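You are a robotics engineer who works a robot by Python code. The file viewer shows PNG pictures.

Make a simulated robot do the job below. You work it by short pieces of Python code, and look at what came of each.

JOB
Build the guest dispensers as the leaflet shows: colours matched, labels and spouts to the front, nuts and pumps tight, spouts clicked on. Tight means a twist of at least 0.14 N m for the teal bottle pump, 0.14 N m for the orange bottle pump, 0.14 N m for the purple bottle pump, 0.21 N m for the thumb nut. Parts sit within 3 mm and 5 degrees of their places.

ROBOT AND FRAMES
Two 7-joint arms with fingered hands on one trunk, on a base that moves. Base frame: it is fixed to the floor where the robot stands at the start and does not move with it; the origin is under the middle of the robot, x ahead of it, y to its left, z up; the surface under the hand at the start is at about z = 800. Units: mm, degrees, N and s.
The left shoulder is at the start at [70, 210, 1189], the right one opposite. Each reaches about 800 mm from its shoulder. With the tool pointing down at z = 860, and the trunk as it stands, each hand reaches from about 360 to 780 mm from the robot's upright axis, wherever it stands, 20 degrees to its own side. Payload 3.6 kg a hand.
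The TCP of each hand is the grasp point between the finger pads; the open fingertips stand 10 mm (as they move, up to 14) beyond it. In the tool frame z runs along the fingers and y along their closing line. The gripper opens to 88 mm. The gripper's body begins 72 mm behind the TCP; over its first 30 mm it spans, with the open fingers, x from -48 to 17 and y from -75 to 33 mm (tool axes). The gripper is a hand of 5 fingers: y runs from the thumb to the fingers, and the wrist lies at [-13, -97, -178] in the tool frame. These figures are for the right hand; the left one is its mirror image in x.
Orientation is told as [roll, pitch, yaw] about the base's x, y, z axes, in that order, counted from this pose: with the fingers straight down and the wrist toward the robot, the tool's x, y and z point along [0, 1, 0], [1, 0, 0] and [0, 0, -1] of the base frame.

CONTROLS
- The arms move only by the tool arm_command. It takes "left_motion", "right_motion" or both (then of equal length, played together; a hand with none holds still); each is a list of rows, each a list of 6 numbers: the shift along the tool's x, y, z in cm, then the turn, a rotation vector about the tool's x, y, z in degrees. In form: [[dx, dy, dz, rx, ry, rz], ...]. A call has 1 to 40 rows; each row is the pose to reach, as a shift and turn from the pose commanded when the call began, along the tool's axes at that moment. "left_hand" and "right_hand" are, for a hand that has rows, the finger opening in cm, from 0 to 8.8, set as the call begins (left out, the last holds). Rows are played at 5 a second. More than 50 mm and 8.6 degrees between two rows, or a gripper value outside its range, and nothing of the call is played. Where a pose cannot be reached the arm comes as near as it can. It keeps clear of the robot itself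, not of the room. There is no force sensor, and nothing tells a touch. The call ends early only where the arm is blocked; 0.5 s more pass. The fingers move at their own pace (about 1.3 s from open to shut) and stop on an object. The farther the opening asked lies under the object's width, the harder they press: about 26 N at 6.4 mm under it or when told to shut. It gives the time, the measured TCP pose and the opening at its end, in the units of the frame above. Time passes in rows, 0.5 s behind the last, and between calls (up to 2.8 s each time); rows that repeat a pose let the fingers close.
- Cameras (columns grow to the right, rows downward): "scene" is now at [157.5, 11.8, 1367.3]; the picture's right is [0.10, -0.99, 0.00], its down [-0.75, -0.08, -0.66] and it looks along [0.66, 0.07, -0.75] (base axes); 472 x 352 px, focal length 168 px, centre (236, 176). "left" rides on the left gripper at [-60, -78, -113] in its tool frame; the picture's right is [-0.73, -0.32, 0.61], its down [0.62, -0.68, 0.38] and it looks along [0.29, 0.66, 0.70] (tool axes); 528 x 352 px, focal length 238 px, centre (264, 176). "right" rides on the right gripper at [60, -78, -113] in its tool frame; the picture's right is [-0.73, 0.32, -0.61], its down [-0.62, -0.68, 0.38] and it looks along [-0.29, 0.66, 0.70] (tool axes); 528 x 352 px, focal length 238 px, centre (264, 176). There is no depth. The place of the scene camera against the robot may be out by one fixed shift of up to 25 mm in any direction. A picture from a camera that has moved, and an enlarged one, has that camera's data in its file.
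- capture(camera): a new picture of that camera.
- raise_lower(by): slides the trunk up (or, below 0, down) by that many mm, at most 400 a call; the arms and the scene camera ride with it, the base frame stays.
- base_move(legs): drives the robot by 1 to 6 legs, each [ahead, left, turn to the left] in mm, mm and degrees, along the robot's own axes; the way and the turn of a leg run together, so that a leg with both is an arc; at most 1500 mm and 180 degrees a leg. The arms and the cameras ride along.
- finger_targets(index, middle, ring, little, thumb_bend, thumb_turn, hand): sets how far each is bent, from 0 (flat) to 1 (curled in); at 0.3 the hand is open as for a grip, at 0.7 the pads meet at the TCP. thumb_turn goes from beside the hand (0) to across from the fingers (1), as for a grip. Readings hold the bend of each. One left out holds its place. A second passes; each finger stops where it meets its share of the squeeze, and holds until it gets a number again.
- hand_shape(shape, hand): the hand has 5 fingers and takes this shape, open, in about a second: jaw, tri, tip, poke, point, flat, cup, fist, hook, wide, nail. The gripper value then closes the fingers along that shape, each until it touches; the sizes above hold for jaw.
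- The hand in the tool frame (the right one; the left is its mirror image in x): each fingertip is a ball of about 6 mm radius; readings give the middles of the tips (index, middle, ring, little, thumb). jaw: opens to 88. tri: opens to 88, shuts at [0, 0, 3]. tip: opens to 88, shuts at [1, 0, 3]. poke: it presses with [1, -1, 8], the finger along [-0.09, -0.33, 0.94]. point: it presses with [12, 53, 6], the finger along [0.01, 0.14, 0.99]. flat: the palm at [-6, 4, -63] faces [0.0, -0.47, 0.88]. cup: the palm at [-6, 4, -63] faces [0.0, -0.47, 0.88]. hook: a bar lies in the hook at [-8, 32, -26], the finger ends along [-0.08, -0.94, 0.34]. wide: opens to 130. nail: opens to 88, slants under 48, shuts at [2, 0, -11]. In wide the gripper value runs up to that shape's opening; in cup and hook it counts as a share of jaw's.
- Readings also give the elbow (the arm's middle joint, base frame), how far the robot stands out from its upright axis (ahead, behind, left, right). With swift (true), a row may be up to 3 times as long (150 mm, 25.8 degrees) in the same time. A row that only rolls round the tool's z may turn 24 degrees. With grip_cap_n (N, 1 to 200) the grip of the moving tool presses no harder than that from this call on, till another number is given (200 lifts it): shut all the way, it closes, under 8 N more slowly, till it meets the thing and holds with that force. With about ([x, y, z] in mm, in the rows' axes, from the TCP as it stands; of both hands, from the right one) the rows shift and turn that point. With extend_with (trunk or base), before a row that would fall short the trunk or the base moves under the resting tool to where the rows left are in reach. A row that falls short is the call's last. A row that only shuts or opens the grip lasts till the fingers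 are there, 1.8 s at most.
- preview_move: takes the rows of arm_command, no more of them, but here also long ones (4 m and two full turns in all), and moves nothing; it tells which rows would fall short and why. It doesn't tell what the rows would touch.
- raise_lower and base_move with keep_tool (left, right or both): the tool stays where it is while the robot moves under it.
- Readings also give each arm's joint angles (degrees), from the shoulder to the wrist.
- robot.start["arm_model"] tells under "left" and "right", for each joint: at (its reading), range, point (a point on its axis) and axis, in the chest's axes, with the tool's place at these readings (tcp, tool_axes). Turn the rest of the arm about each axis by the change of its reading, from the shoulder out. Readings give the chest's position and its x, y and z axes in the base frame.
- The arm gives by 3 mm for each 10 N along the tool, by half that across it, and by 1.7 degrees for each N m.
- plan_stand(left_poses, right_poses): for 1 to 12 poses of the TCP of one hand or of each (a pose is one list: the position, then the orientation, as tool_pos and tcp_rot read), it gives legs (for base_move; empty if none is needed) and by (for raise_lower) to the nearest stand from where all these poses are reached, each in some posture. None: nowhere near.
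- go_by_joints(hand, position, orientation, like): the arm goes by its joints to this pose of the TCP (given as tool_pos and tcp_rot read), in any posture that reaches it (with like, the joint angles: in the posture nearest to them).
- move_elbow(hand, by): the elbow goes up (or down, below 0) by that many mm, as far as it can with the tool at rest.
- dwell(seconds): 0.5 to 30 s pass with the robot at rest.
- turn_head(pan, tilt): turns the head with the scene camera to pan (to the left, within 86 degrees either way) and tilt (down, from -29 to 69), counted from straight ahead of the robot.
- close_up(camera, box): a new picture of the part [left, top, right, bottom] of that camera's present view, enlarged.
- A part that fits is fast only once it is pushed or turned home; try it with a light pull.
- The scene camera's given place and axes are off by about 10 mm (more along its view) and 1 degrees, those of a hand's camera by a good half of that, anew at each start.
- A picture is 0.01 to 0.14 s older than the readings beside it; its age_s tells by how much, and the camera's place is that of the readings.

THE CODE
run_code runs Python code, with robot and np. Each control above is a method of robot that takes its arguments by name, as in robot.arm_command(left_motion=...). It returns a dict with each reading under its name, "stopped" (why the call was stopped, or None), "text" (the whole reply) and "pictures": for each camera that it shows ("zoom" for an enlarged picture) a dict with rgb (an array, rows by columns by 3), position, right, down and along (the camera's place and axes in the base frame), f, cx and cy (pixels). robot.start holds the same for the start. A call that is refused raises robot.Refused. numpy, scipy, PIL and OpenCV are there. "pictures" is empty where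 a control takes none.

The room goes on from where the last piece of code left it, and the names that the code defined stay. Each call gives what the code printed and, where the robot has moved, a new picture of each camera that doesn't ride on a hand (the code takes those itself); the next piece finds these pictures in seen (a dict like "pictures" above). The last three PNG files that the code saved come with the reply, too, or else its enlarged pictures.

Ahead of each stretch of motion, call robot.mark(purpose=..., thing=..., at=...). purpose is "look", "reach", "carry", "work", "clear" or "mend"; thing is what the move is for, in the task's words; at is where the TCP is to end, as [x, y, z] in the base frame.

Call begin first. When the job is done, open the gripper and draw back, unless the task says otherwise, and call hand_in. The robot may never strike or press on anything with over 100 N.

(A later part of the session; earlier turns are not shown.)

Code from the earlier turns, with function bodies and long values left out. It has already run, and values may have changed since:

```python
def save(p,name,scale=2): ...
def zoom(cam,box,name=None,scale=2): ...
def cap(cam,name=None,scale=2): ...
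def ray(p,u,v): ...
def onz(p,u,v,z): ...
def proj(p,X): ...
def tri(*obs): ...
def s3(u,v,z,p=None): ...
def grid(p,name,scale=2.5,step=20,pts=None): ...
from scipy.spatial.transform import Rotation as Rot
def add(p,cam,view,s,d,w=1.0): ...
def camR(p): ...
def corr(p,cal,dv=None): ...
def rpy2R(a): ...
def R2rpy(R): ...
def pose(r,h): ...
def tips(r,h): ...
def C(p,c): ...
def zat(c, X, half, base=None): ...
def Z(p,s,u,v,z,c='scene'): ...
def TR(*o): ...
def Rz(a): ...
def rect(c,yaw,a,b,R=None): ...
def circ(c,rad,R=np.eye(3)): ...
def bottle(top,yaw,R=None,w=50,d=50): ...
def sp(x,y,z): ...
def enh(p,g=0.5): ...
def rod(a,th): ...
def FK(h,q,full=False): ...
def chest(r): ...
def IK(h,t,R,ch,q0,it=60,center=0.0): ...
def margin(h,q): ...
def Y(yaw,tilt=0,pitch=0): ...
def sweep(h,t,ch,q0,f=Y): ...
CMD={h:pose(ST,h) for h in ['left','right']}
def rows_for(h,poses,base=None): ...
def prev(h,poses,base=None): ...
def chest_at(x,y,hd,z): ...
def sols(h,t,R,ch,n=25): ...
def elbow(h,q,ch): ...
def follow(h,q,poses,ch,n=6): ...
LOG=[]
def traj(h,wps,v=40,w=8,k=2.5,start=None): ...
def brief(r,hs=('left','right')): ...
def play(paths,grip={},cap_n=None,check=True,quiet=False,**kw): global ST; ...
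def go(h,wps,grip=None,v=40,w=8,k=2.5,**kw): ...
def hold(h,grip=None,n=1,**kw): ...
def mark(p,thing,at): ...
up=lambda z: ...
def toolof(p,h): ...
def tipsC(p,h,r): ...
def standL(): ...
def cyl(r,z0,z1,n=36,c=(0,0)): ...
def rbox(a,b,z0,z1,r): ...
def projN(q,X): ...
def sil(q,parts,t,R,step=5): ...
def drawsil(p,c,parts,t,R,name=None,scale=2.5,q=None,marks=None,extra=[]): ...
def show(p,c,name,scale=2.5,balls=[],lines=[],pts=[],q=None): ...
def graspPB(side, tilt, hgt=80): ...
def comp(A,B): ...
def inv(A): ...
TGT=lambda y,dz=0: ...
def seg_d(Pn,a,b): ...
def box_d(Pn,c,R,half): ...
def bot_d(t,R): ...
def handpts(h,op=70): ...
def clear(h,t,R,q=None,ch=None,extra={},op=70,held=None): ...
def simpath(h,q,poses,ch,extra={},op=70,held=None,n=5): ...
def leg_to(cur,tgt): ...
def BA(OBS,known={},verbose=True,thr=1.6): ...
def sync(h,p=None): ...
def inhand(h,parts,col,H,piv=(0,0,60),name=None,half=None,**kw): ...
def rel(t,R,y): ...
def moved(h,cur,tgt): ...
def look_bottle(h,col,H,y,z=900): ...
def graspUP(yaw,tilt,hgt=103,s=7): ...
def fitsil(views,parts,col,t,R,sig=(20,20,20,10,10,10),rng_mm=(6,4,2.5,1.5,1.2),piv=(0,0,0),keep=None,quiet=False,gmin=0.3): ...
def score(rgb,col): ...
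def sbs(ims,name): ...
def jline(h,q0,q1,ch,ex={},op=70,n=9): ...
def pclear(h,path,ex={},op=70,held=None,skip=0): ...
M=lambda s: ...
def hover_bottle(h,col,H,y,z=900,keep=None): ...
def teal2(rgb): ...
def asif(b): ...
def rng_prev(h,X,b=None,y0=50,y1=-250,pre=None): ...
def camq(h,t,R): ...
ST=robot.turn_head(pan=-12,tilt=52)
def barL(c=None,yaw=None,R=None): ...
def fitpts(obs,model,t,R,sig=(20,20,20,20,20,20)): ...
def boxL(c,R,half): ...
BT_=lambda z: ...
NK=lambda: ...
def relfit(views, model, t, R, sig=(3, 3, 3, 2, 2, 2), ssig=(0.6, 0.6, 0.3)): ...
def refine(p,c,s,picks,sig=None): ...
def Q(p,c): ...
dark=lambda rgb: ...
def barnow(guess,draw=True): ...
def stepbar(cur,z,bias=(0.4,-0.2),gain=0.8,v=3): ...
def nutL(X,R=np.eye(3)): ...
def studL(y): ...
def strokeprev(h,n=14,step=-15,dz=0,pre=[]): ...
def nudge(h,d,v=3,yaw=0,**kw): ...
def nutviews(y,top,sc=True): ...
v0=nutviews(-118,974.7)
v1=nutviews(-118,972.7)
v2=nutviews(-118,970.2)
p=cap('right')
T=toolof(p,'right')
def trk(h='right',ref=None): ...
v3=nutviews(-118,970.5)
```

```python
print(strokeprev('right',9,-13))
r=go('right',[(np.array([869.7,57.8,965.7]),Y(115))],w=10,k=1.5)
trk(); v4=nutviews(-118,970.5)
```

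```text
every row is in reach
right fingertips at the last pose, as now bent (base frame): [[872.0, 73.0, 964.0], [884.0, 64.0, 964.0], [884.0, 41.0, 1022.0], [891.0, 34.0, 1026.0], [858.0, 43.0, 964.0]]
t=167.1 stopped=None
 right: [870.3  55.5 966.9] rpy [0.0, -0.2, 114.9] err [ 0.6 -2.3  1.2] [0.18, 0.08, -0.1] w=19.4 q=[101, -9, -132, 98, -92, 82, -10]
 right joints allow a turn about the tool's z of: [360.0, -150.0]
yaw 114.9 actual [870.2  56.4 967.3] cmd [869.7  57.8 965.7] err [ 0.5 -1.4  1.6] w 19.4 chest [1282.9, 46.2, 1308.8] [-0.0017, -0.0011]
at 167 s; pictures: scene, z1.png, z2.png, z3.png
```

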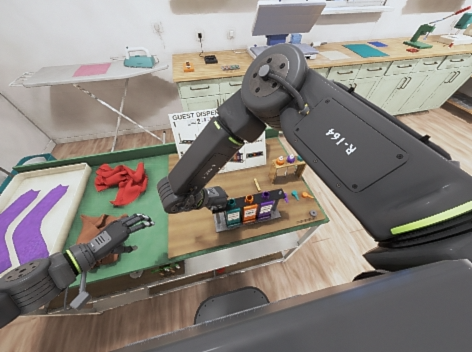

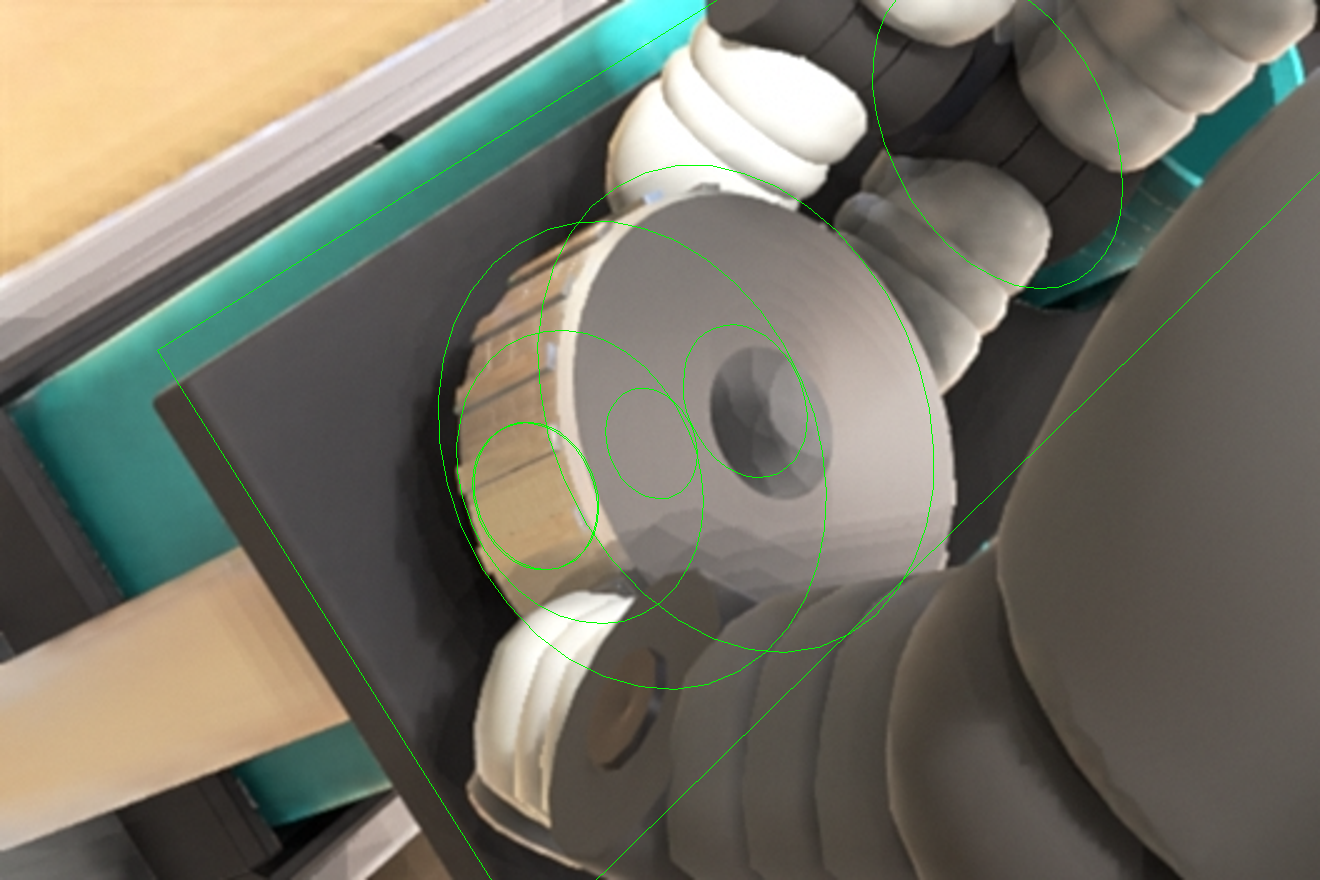

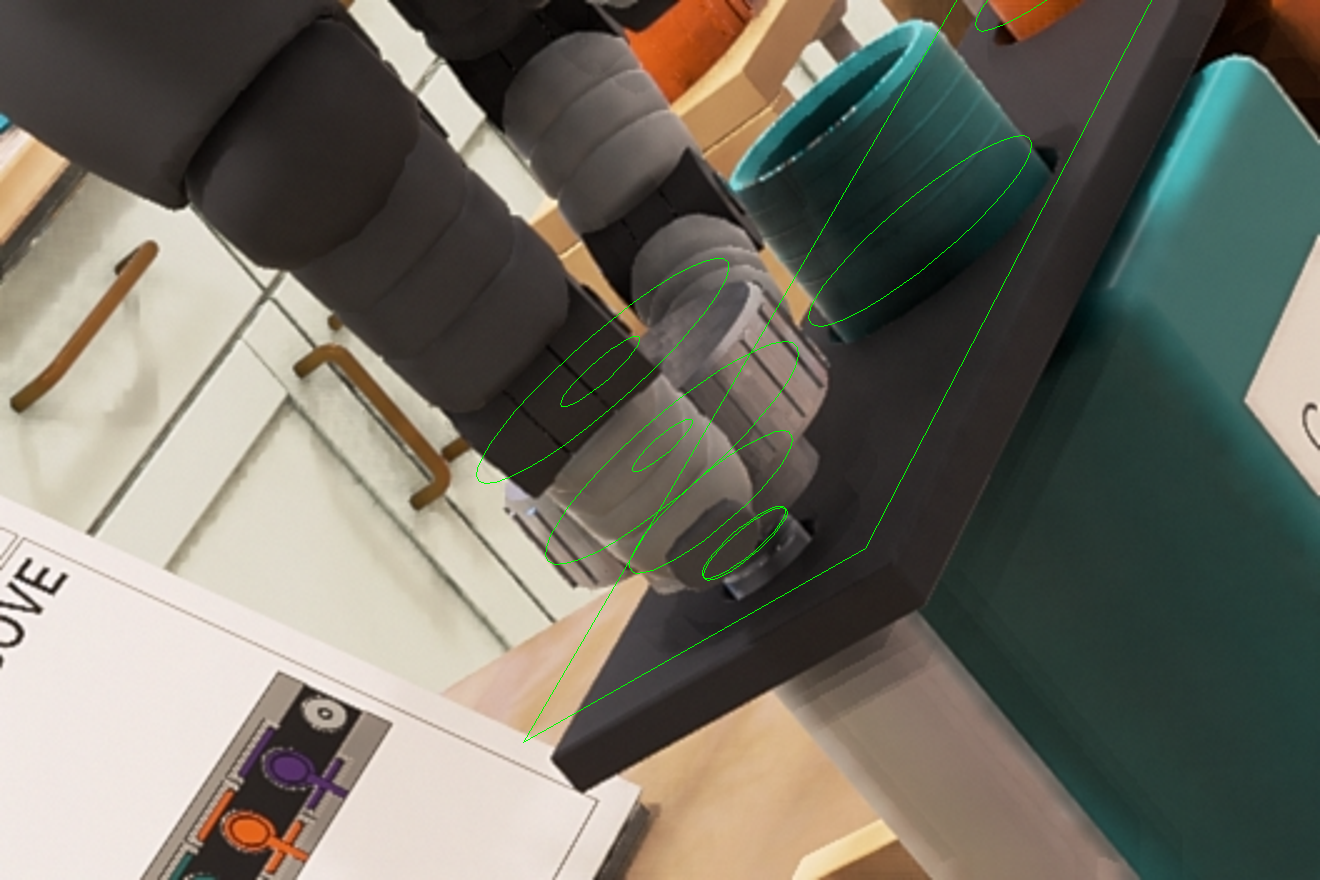

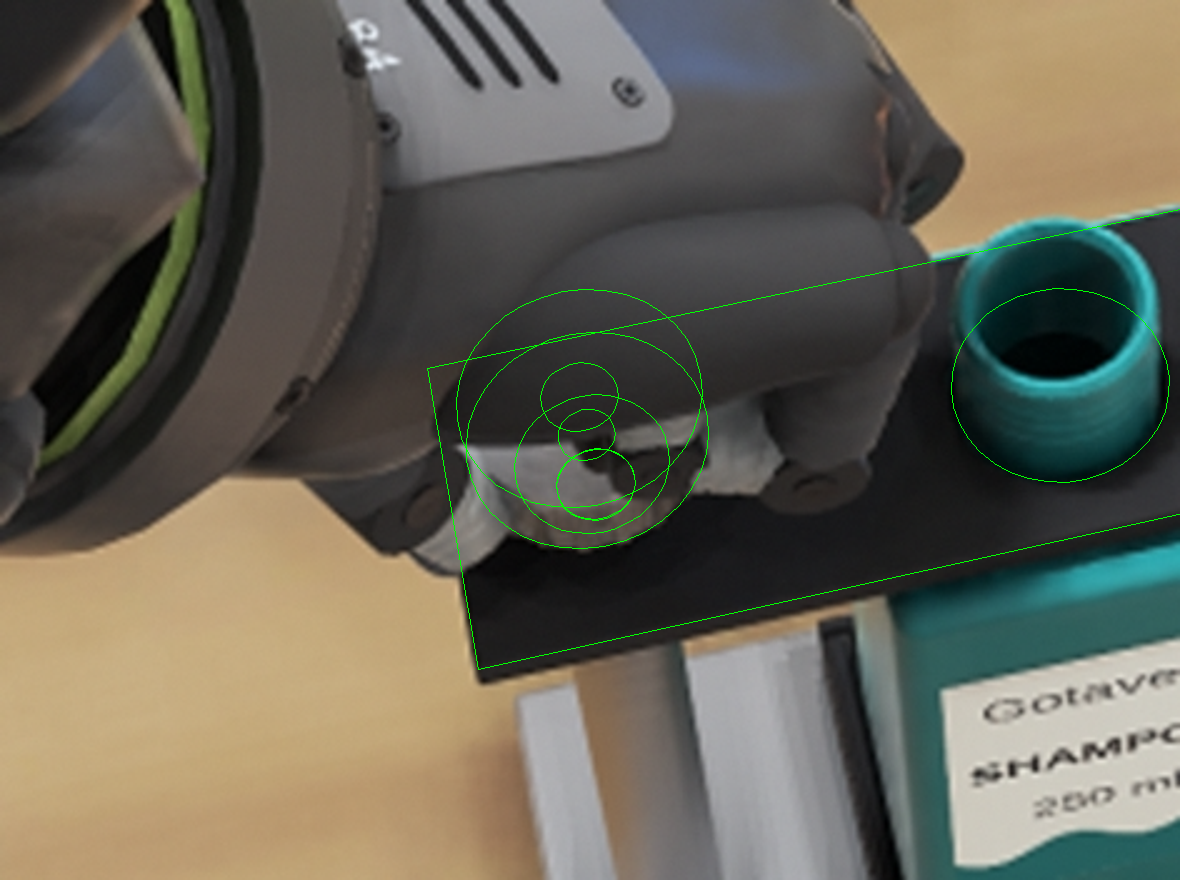

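```python
t,R=CMD['right']
for n in (6,9,12,15,18):
    print(n*15, prev('right',[(t,Rz(-15*i)@R) for i in range(1,n+1)])[:300].replace('\n',' | '))
print(robot.start['arm_model']['right'])
```

```text
90 every row is in reach | right fingertips at the last pose, as now bent (base frame): [[880.0, 70.0, 964.0], [886.0, 56.0, 964.0], [875.0, 35.0, 1022.0], [878.0, 26.0, 1026.0], [853.0, 49.0, 964.0]]
135 every row is in reach | right fingertips at the last pose, as now bent (base frame): [[886.0, 59.0, 964.0], [881.0, 44.0, 964.0], [859.0, 38.0, 1022.0], [854.0, 29.0, 1026.0], [853.0, 62.0, 964.0]]
180 every row is in reach | right fingertips at the last pose, as now bent (base frame): [[883.0, 46.0, 964.0], [869.0, 40.0, 964.0], [849.0, 51.0, 1022.0], [839.0, 48.0, 1026.0], [862.0, 73.0, 964.0]]
225 right hand would fall short: row 13, 14 (row 13: joint 3, 5 at its end (1 is at the shoulder); short by 2.0 mm and 11.0 degrees; another posture of the arm reaches the last pose; with extend_with the robot looks for a place from which the rows are in reach) | right fingertips at the last pose, as now 
270 right hand would fall short: row 13, 14 (row 13: joint 3, 5 at its end (1 is at the shoulder); short by 2.0 mm and 11.0 degrees; another posture of the arm reaches the last pose; with extend_with the robot looks for a place from which the rows are in reach) | right fingertips at the last pose, as now 
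{'at': [122.37, 28.43, -117.43, 108.67, -104.66, 63.6, -95.27], 'range': [[-66.0, 170.0], [-23.0, 147.0], [-147.0, 147.0], [2.0, 144.0], [-164.0, 164.0], [-81.0, 81.0], [-172.0, 172.0]], 'point': [[67.0, -143.4, 0.2], [67.0, -211.3, 0.1], [135.3, -255.1, 43.6], [312.1, -334.7, 140.3], [369.4, -257.5, 123.6], [435.6, -80.8, 63.5], [468.9, -80.8, 19.7]], 'axis': [[0.0, -1.0, -0.0008], [0.5374, 0.0007, -0.8433], [0.7416, -0.4764, 0.4722], [-0.2921, 0.4044, 0.8667], [0.3347, 0.8921, -0.3035], [-0.7928, 0.0925, -0.6024], [0.6051, 0.0006, -0.7962]], 'slides': [False, False, False, False, False, False, False], 'tcp': [533.2, -68.1, -113.9], 'tool_axes': [[0.0002, 1.0, 0.0008], [1.0, -0.0002, 0.0041], [0.0041, 0.0008, -1.0]]}
at 167 s; pictures: scene
```

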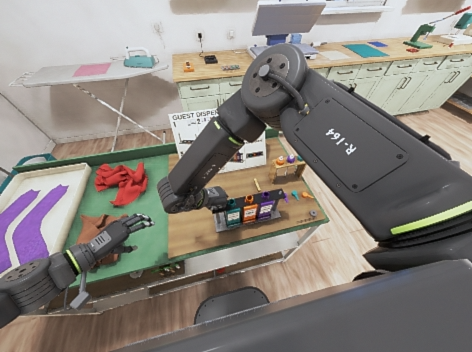

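```python
r=go('right',[(np.array([869.5,57.6,965.2]),Y(0))],w=11,k=1.5)
trk(); v5=nutviews(-118,970.5)
```

```text
t=170.0 stopped=None
 right: [869.7  54.2 966.9] rpy [0.4, 0.2, -0.1] err [ 0.2 -3.4  1.7] [0.4, 0.2, -0.1] w=19.7 q=[93, 3, -129, 74, -40, 75, 50]
 right joints allow a turn about the tool's z of: [100.0, -260.0]
yaw 359.9 actual [870.3  54.9 967. ] cmd [869.5  57.6 965.2] err [ 0.8 -2.7  1.8] w 19.7 chest [1282.8, 46.8, 1308.3] [-0.0018, -0.0011]
at 170 s; pictures: scene, z1.png, z2.png, z3.png
```

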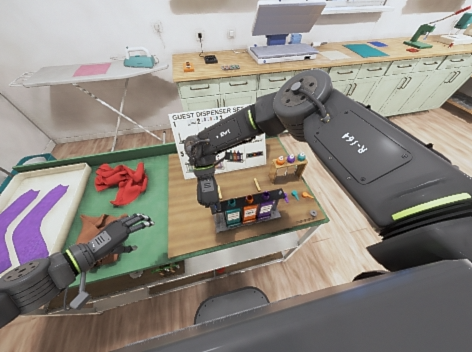

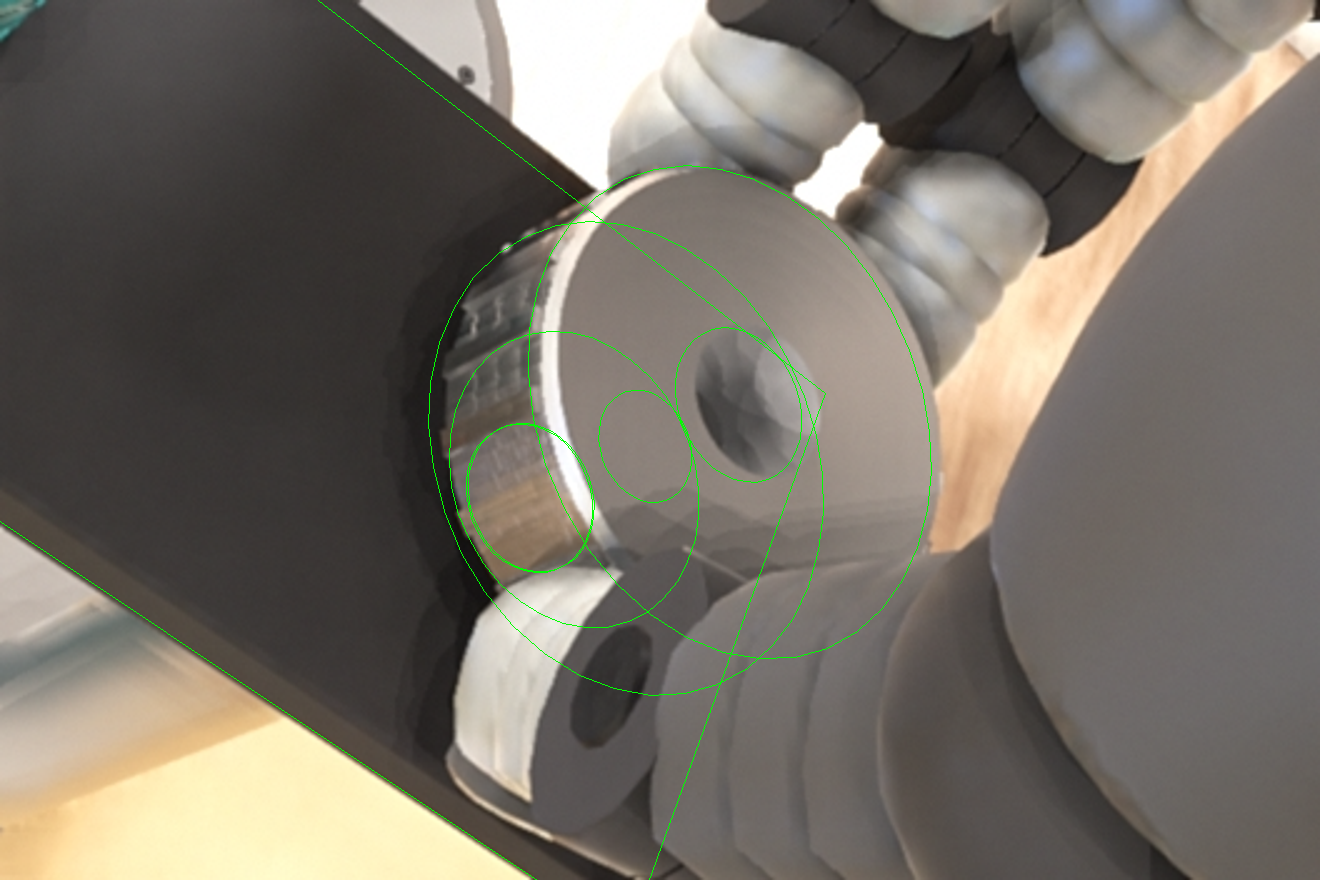

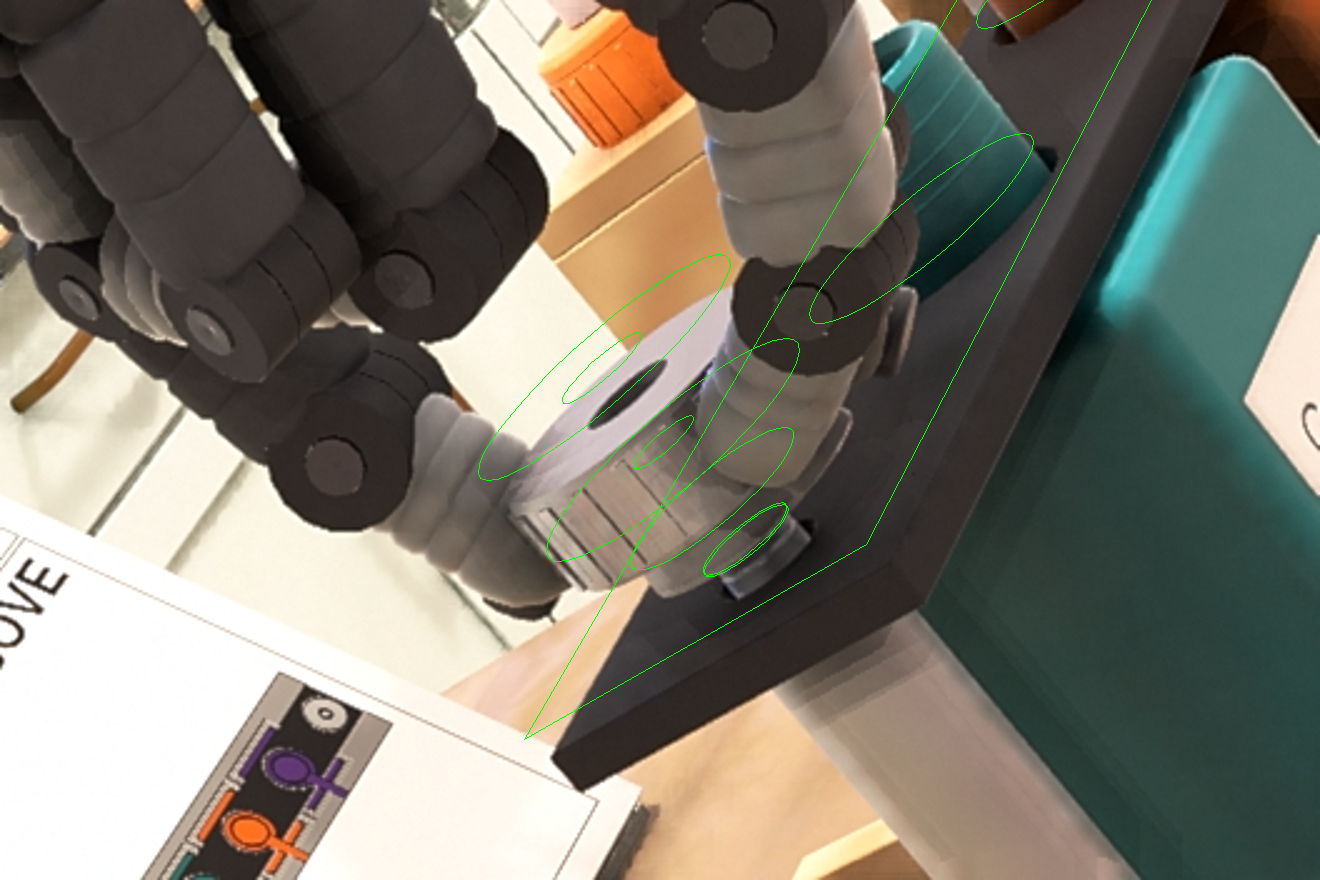

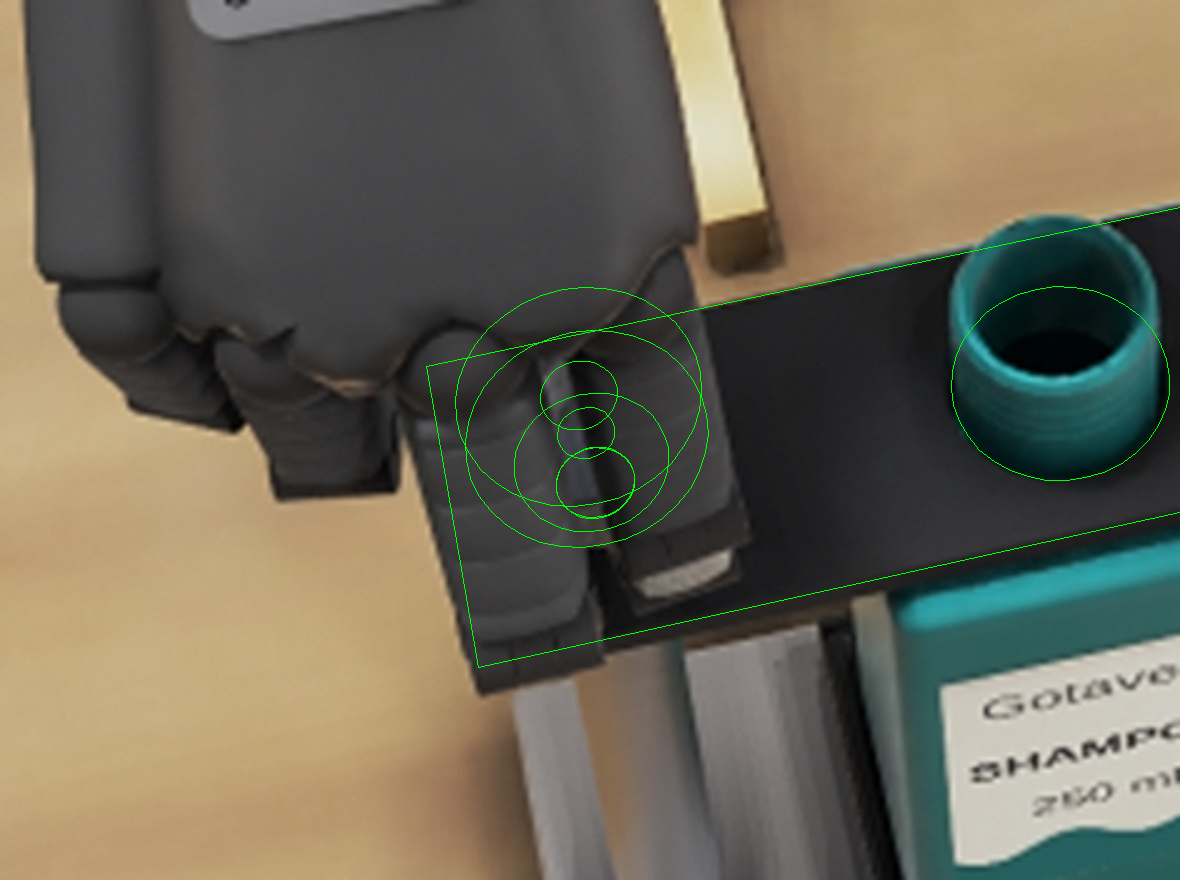

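```python
def spin(h,t1,y0,y1,w,k=1.5,pre=0,tilt=None):
    # path from the present command, turning from yaw y0 to y1 (any size) while the TCP goes to t1
    t0=CMD[h][0]; n=max(1,int(np.ceil(abs(y1-y0)/60))); wps=[(t0+(np.array(t1,float)-t0)*i/n,Y(y0+(y1-y0)*i/n)) for i in range(1,n+1)]
    return [CMD[h]]*pre+traj(h,wps,40,w,k)
print(prev('right',spin('right',[869.5,57.6,965.1],0,-40,12)+[(CMD['right'][0],Y(a)) for a in range(-20,261,20)])[:250])
r=play({'right':spin('right',[869.5,57.6,965.1],0,-40,12)}); trk()
for y1 in (225,240,255):
    print(y1,prev('right',spin('right',[869.5,58,965.6],-40,y1,22))[:250].replace('\n',' | '))
a=zat('left',sp(0,-118,962),44); show(a,'left','z2.png')
```

```text
every row is in reach
right fingertips at the last pose, as now bent (base frame): [[874.0, 39.0, 963.0], [860.0, 42.0, 963.0], [849.0, 64.0, 1021.0], [840.0, 66.0, 1025.0], [873.0, 74.0, 963.0]]
t=171.5 stopped=None
 right: [869.2  54.6 966.8] rpy [-0.1, 0.2, -40.1] err [-0.3 -3.   1.7] [0.05, 0.22, -0.1] w=19.9 q=[91, 17, -124, 86, -40, 54, 80]
 right joints allow a turn about the tool's z of: [50.0, -300.0]
yaw 319.9 actual [869.3  54.2 967.4] cmd [869.5  57.6 965.1] err [-0.2 -3.4  2.3] w 19.9 chest [1283.5, 46.8, 1313.1] [-0.0015, -0.0008]
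225 every row is in reach | right fingertips at the last pose, as now bent (base frame): [[864.0, 39.0, 964.0], [854.0, 51.0, 964.0], [857.0, 74.0, 1022.0], [851.0, 82.0, 1026.0], [882.0, 69.0, 964.0]]
240 every row is in reach | right fingertips at the last pose, as now bent (base frame): [[868.0, 39.0, 964.0], [856.0, 47.0, 964.0], [853.0, 70.0, 1022.0], [845.0, 76.0, 1026.0], [878.0, 72.0, 964.0]]
255 every row is in reach | right fingertips at the last pose, as now bent (base frame): [[873.0, 39.0, 964.0], [859.0, 44.0, 964.0], [850.0, 66.0, 1022.0], [841.0, 69.0, 1026.0], [874.0, 74.0, 964.0]]
at 172 s; pictures: scene, z2.png
```

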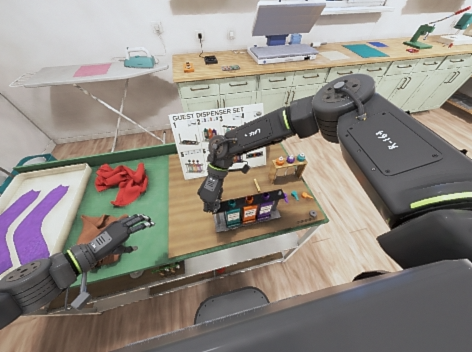

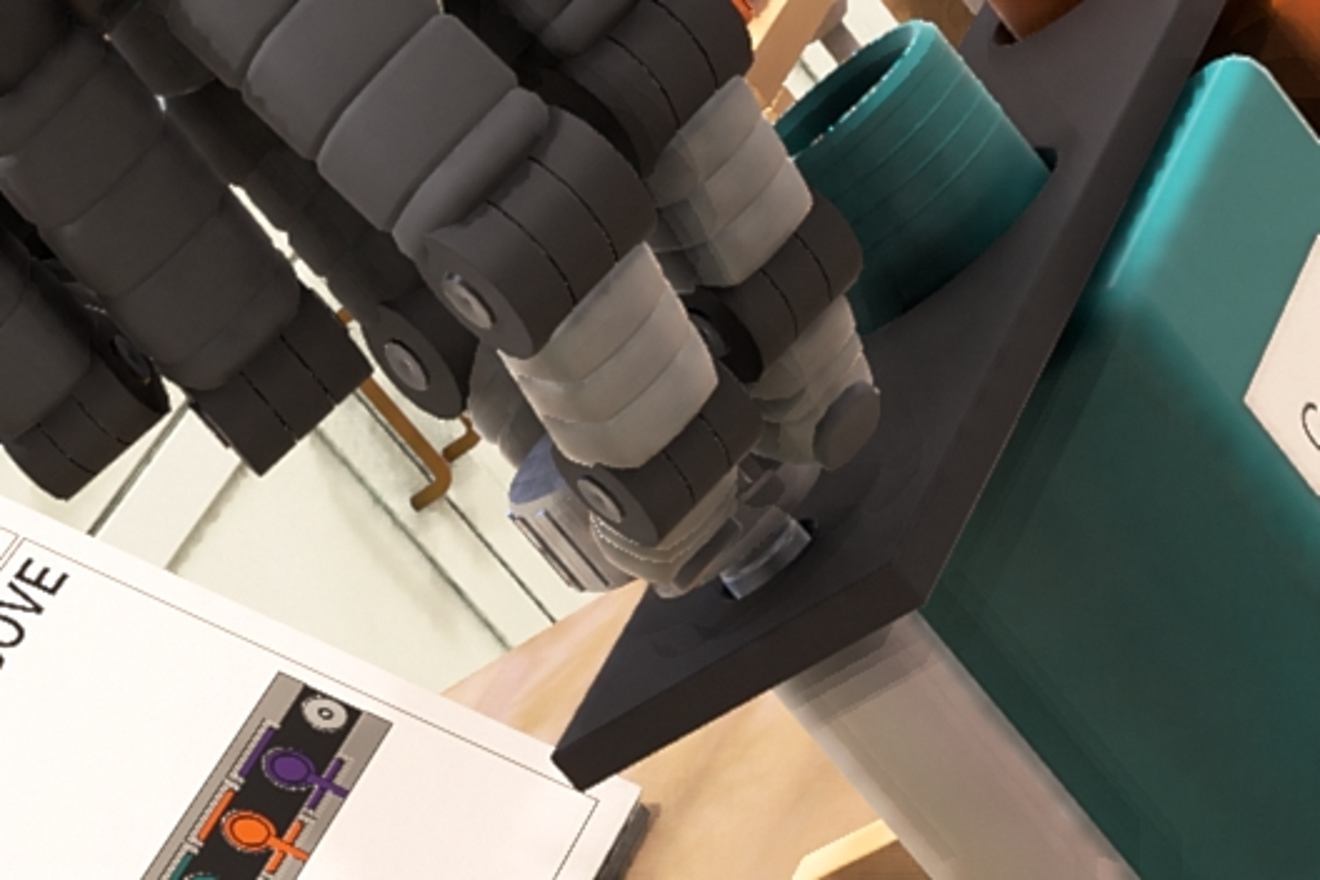

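```python
r=play({'right':spin('right',[869.6,58.6,966.0],-40,235,18,k=2,pre=2)},{'right':33}); trk()
v6=nutviews(-118,970.2)
```

```text
t=177.0 stopped=None
 right: [870.  56. 967.] rpy [-0.3, -0.3, -124.8] err [ 0.4 -2.6  1. ] [-0.07, 0.42, 0.2] w=31.5 q=[94, 30, -128, 118, -148, 34, -112]
 right joints allow a turn about the tool's z of: [360.0, -30.0]
yaw 235.2 actual [869.3  56.2 967.4] cmd [869.6  58.6 966. ] err [-0.3 -2.4  1.4] w 31.5 chest [1283.5, 46.5, 1309.9] [-0.0019, -0.0009]
at 177 s; pictures: scene, z1.png, z2.png, z3.png
```

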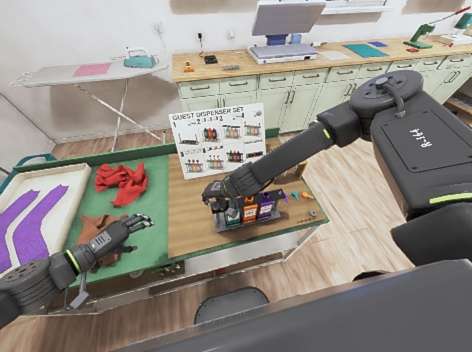

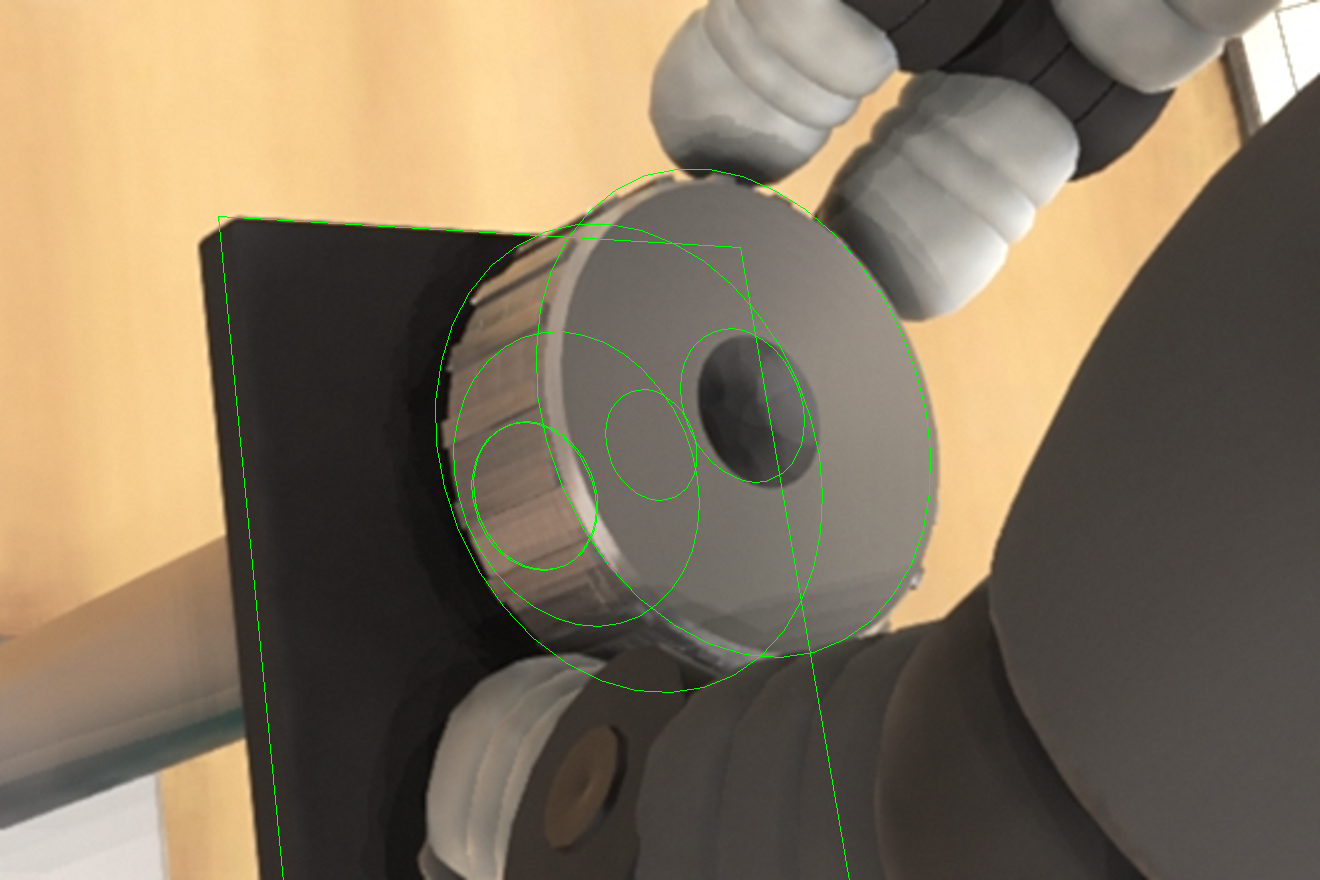

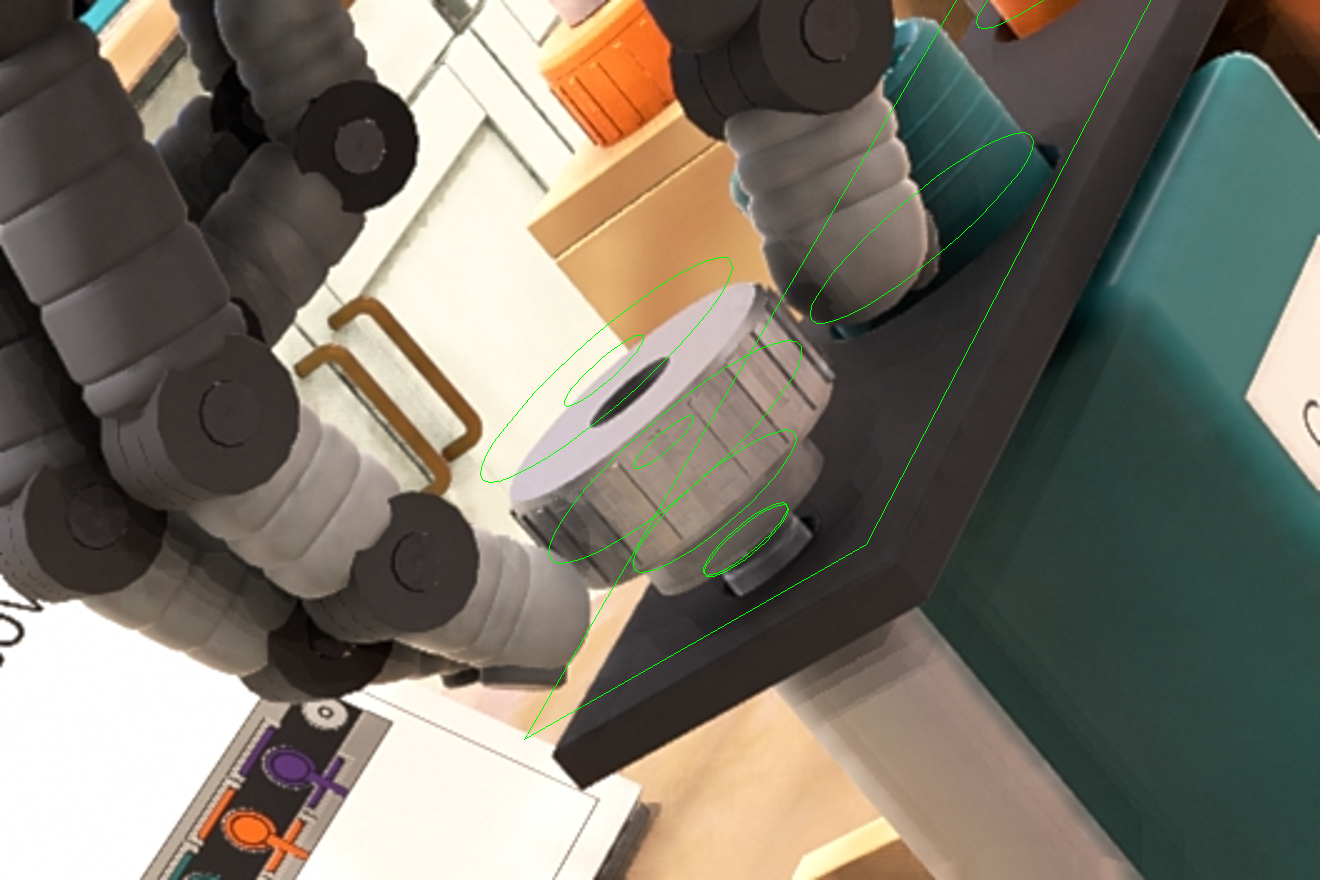

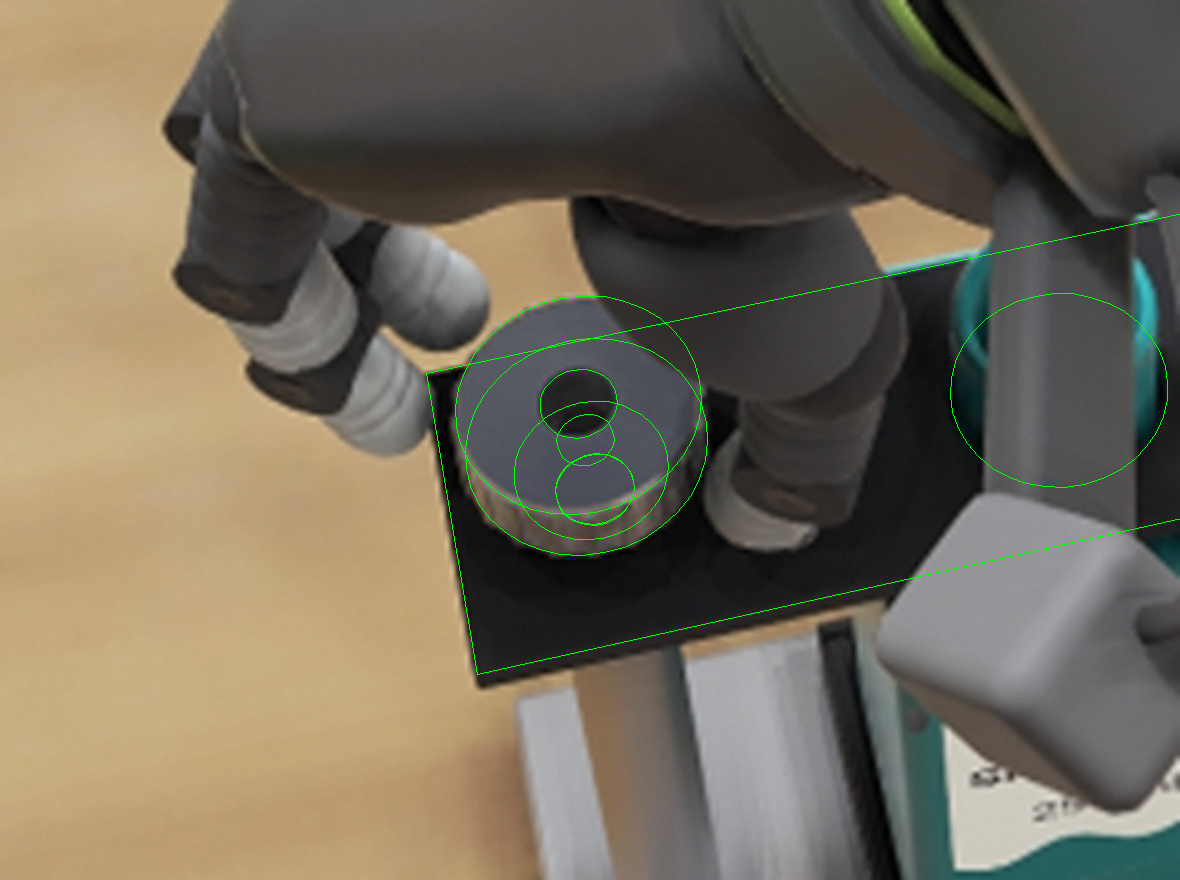

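```python
import cv2
def tmatch(a,b,box,srch=40):
    A=a['rgb'].astype(np.float32); B=b['rgb'].astype(np.float32); l,t,r_,b_=[int(round(x/2.5)) for x in box]
    T=A[t:b_,l:r_]; l0,t0=max(0,l-srch),max(0,t-srch); S=B[t0:b_+srch,l0:r_+srch]; m=cv2.matchTemplate(S,T,cv2.TM_CCOEFF_NORMED); j,i=np.unravel_index(m.argmax(),m.shape)
    f=lambda a,b,c:0.5*(a-c)/(a-2*b+c)
    try: di,dj=f(m[j,i-1],m[j,i],m[j,i+1]),f(m[j-1,i],m[j,i],m[j+1,i])
    except IndexError: di=dj=0
    return np.array([l0+i+di-l,t0+j+dj-t])*2.5,float(m.max())
REFA=v6[1]
def sinkA(p=None):
    p=p or zat('left',sp(0,-118,962),44)
    d,s=tmatch(REFA,p,(580,345,680,440)); d0,s0=tmatch(REFA,p,(780,520,1100,760)); e=d-d0
    print('sunk %.2f mm, side %.2f'%(e@[.63,.78]/11.4,e@[.78,-.63]/11.4),'ref',d0.round(1),'scores %.2f %.2f'%(s,s0)); return p
for v in (v0,v1,v2,v3,v5): sinkA(v[1])
def stroke(h,xy,z0,z1,y0,y1,cap_n=8,w=13):
    hold(h,0,1,cap_n=cap_n,quiet=True)
    return play({h:spin(h,[xy[0],xy[1],z1],y0,y1,w,k=2)},quiet=True)
def back(h,xy,z,y0,y1,op=37,w=22):
    return play({h:spin(h,[xy[0],xy[1],z],y0,y1,w,k=2,pre=2)},{h:op},quiet=True)
XY=(869.5,58.7)
print(prev('right',spin('right',[*XY,965],235,-45,13,k=2))[:100])
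r=stroke('right',XY,966,964.6,235,-45); trk()
r=back('right',XY,965.0,-45,240); trk()
p=sinkA(); show(p,'left','z2.png')
```

```text
sunk -4.54 mm, side -0.55 ref [-0.3  0.9] scores 0.96 0.99
sunk -2.46 mm, side -0.49 ref [-0.5  0.7] scores 0.99 1.00
sunk -0.70 mm, side 0.13 ref [0.8 4.3] scores 0.99 1.00
sunk -0.68 mm, side 0.01 ref [-0.   1.1] scores 0.97 0.99
sunk -0.09 mm, side -0.06 ref [-1.7  2.6] scores 0.97 1.00
right hand would fall short: row 16, 17, 18, 19, 20, 21, 22, 23, 24 (row 16: joint 3, 5 at its end (
NOT PLAYED 0 right hand would fall short: row 16, 17, 18, 19, 20, 21, 22, 23, 24 (row 16: joint 3, 5 at its end (1 is at the shoulder); short by 2.0 mm and 136.0 degrees; another posture of the arm reaches the last pose; with extend_with the robot looks for a place from which the rows are in reach)
right fingertips at the last pose, as now bent (base frame): [[886.0, 51.0, 962.0], [876.0, 41.0, 963.0], [850.0, 46.0, 1016.0], [843.0, 41.0, 1022.0], [857.0, 70.0, 963.0]]
yaw 235.1 actual [868.9  56.5 967.2] cmd [869.6  58.6 966. ] err [-0.7 -2.1  1.2] w 19.6 chest [1283.3, 46.6, 1309.9] [-0.0021, -0.0009]
NOT PLAYED 0 right hand would fall short: row 5, 6, 7, 8, 9, 10, 11, 12 (row 5: joint 3, 5 at its end (1 is at the shoulder); short by 1.0 mm and 11.0 degrees; another posture of the arm reaches the last pose; with extend_with the robot looks for a place from which the rows are in reach)
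right fingertips at the last pose, as now bent (base frame): [[868.0, 39.0, 962.0], [855.0, 47.0, 963.0], [854.0, 73.0, 1016.0], [847.0, 78.0, 1022.0], [878.0, 73.0, 963.0]]
yaw 235.1 actual [868.9  56.5 967.2] cmd [869.6  58.6 966. ] err [-0.7 -2.1  1.2] w 19.6 chest [1283.3, 46.6, 1309.9] [-0.0021, -0.0009]
sunk 0.11 mm, side -0.01 ref [-0.6  6.4] scores 1.00 1.00
at 178 s; pictures: scene, z2.png
```

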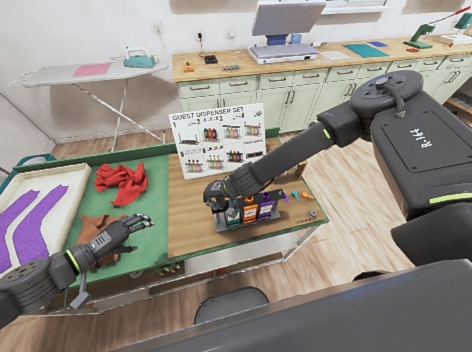

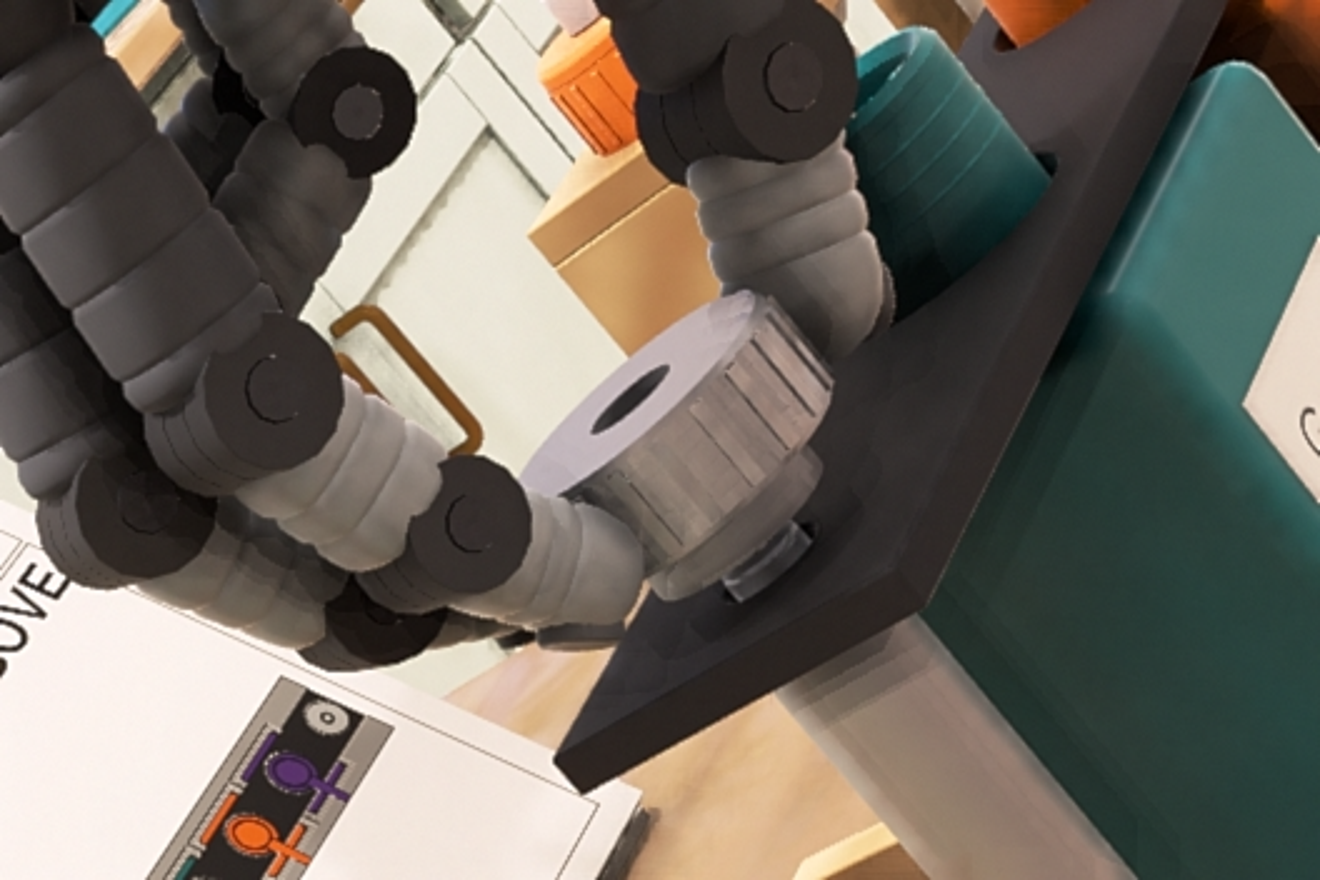

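```python
pa=spin('right',[*XY,965],235,-45,13,k=2); print(np.round(rows_for('right',pa),1)[12:19])
rows=np.array(rows_for('right',pa)); 
def unwrap(rows):
    rows=np.array(rows,float); pv=np.zeros(3)
    for r_ in rows:
        v=r_[3:]; n=np.linalg.norm(v)
        if n>1e-6:
            c=[v/n*(n+360*k) for k in (-2,-1,0,1)]; r_[3:]=min(c,key=lambda u:np.linalg.norm(u-pv))
        pv=r_[3:].copy()
    return rows.tolist()
print(np.round(unwrap(rows),1)[12:19])
print(robot.preview_move(right_motion=unwrap(rows))['text'][:300])
```

```text
[[  -0.    -0.     0.1    0.     0.   152.8]
 [  -0.    -0.     0.1    0.     0.   165.5]
 [  -0.    -0.     0.1    0.     0.   178.3]
 [  -0.    -0.     0.1   -0.    -0.  -169. ]
 [  -0.    -0.     0.1   -0.    -0.  -156.2]
 [  -0.    -0.     0.1   -0.    -0.  -143.5]
 [  -0.    -0.     0.1   -0.    -0.  -130.8]]
[[ -0.   -0.    0.1   0.    0.  152.8]
 [ -0.   -0.    0.1   0.    0.  165.5]
 [ -0.   -0.    0.1   0.    0.  178.3]
 [ -0.   -0.    0.1   0.    0.  191. ]
 [ -0.   -0.    0.1   0.    0.  203.8]
 [ -0.   -0.    0.1   0.    0.  216.5]
 [ -0.   -0.    0.1   0.    0.  229.2]]
every row is in reach
right fingertips at the last pose, as now bent (base frame): [[886.0, 51.0, 962.0], [876.0, 41.0, 963.0], [850.0, 46.0, 1016.0], [843.0, 41.0, 1022.0], [857.0, 70.0, 963.0]]
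at 178 s; pictures: scene
```

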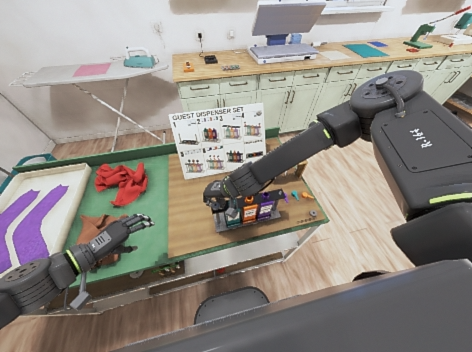

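```python
_rows_for=rows_for
def rows_for(h,poses,base=None): return unwrap(_rows_for(h,poses,base))
for y1 in (-60,-80,-100,-120):
    print(y1,prev('right',spin('right',[*XY,965],235,y1,13,k=2))[:200].replace('\n',' | '))
```

```text
-60 every row is in reach | right fingertips at the last pose, as now bent (base frame): [[884.0, 47.0, 962.0], [871.0, 40.0, 963.0], [848.0, 52.0, 1016.0], [840.0, 48.0, 1022.0], [860.0, 73.0, 963.0]]
-80 every row is in reach | right fingertips at the last pose, as now bent (base frame): [[880.0, 43.0, 962.0], [865.0, 40.0, 963.0], [848.0, 59.0, 1016.0], [839.0, 59.0, 1022.0], [866.0, 75.0, 963.0]]
-100 every row is in reach | right fingertips at the last pose, as now bent (base frame): [[874.0, 40.0, 962.0], [860.0, 42.0, 963.0], [850.0, 67.0, 1016.0], [841.0, 69.0, 1022.0], [872.0, 75.0, 963.0]]
-120 every row is in reach | right fingertips at the last pose, as now bent (base frame): [[868.0, 39.0, 962.0], [855.0, 47.0, 963.0], [854.0, 73.0, 1016.0], [847.0, 78.0, 1022.0], [878.0, 73.0, 963.0]]
at 178 s; pictures: scene
```

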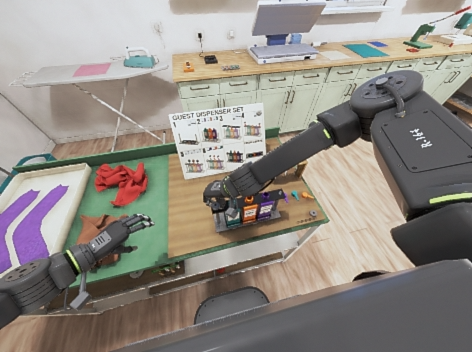

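```python
def stroke(h,xy,z1,y0,y1,cap_n=8,w=14,close=True):
    pa=spin(h,[xy[0],xy[1],z1],y0,y1,w,k=2); tx=prev(h,pa); assert 'fall short' not in tx and 'REFUSED' not in tx,tx
    if close: hold(h,0,1,cap_n=cap_n,quiet=True)
    r=play({h:pa},quiet=True,check=False); assert r and not r['stopped']; return r
def back(h,xy,z,y0,y1,op=37,w=22):
    r=play({h:spin(h,[xy[0],xy[1],z],y0,y1,w,k=2,pre=2)},{h:op},quiet=True); assert r and not r['stopped']; return r
r=stroke('right',XY,964.6,235,-75,close=False); trk(); brief(r,('right',))
p=zat('left',sp(0,-118,962),44); show(p,'left','z1.png')
r=back('right',XY,964.8,-75,240); trk(); brief(r,('right',))
p=sinkA(); show(p,'left','z2.png')
```

```text
yaw 285.2 actual [869.1  55.3 966.8] cmd [869.5  58.7 964.6] err [-0.4 -3.4  2.2] w 19.9 chest [1281.5, 45.2, 1308.0] [-0.0029, -0.0014]
t=184.0 stopped=None
 right: [869.6  55.6 966. ] rpy [0.1, 0.2, -74.8] err [ 0.1 -3.1  1.4] [0.22, -0.04, 0.2] w=19.9 q=[100, 22, -134, 101, -38, 23, 107]
 right joints allow a turn about the tool's z of: [20.0, -340.0]
yaw 240.0 actual [868.9  56.1 965.1] cmd [869.5  58.7 964.8] err [-0.6 -2.6  0.3] w 35.5 chest [1283.9, 46.8, 1312.3] [-0.0019, -0.0009]
t=189.6 stopped=None
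 right: [869.7  56.1 965.6] rpy [-0.1, 0.0, -120.0] err [ 0.2 -2.6  0.8] [0.05, 0.09, 0.0] w=35.5 q=[95, 29, -130, 117, -146, 28, -116]
 right joints allow a turn about the tool's z of: [360.0, -20.0]
sunk 1.14 mm, side 0.05 ref [-46.2  -7.3] scores 1.00 1.00
at 190 s; pictures: scene, z1.png, z2.png
```

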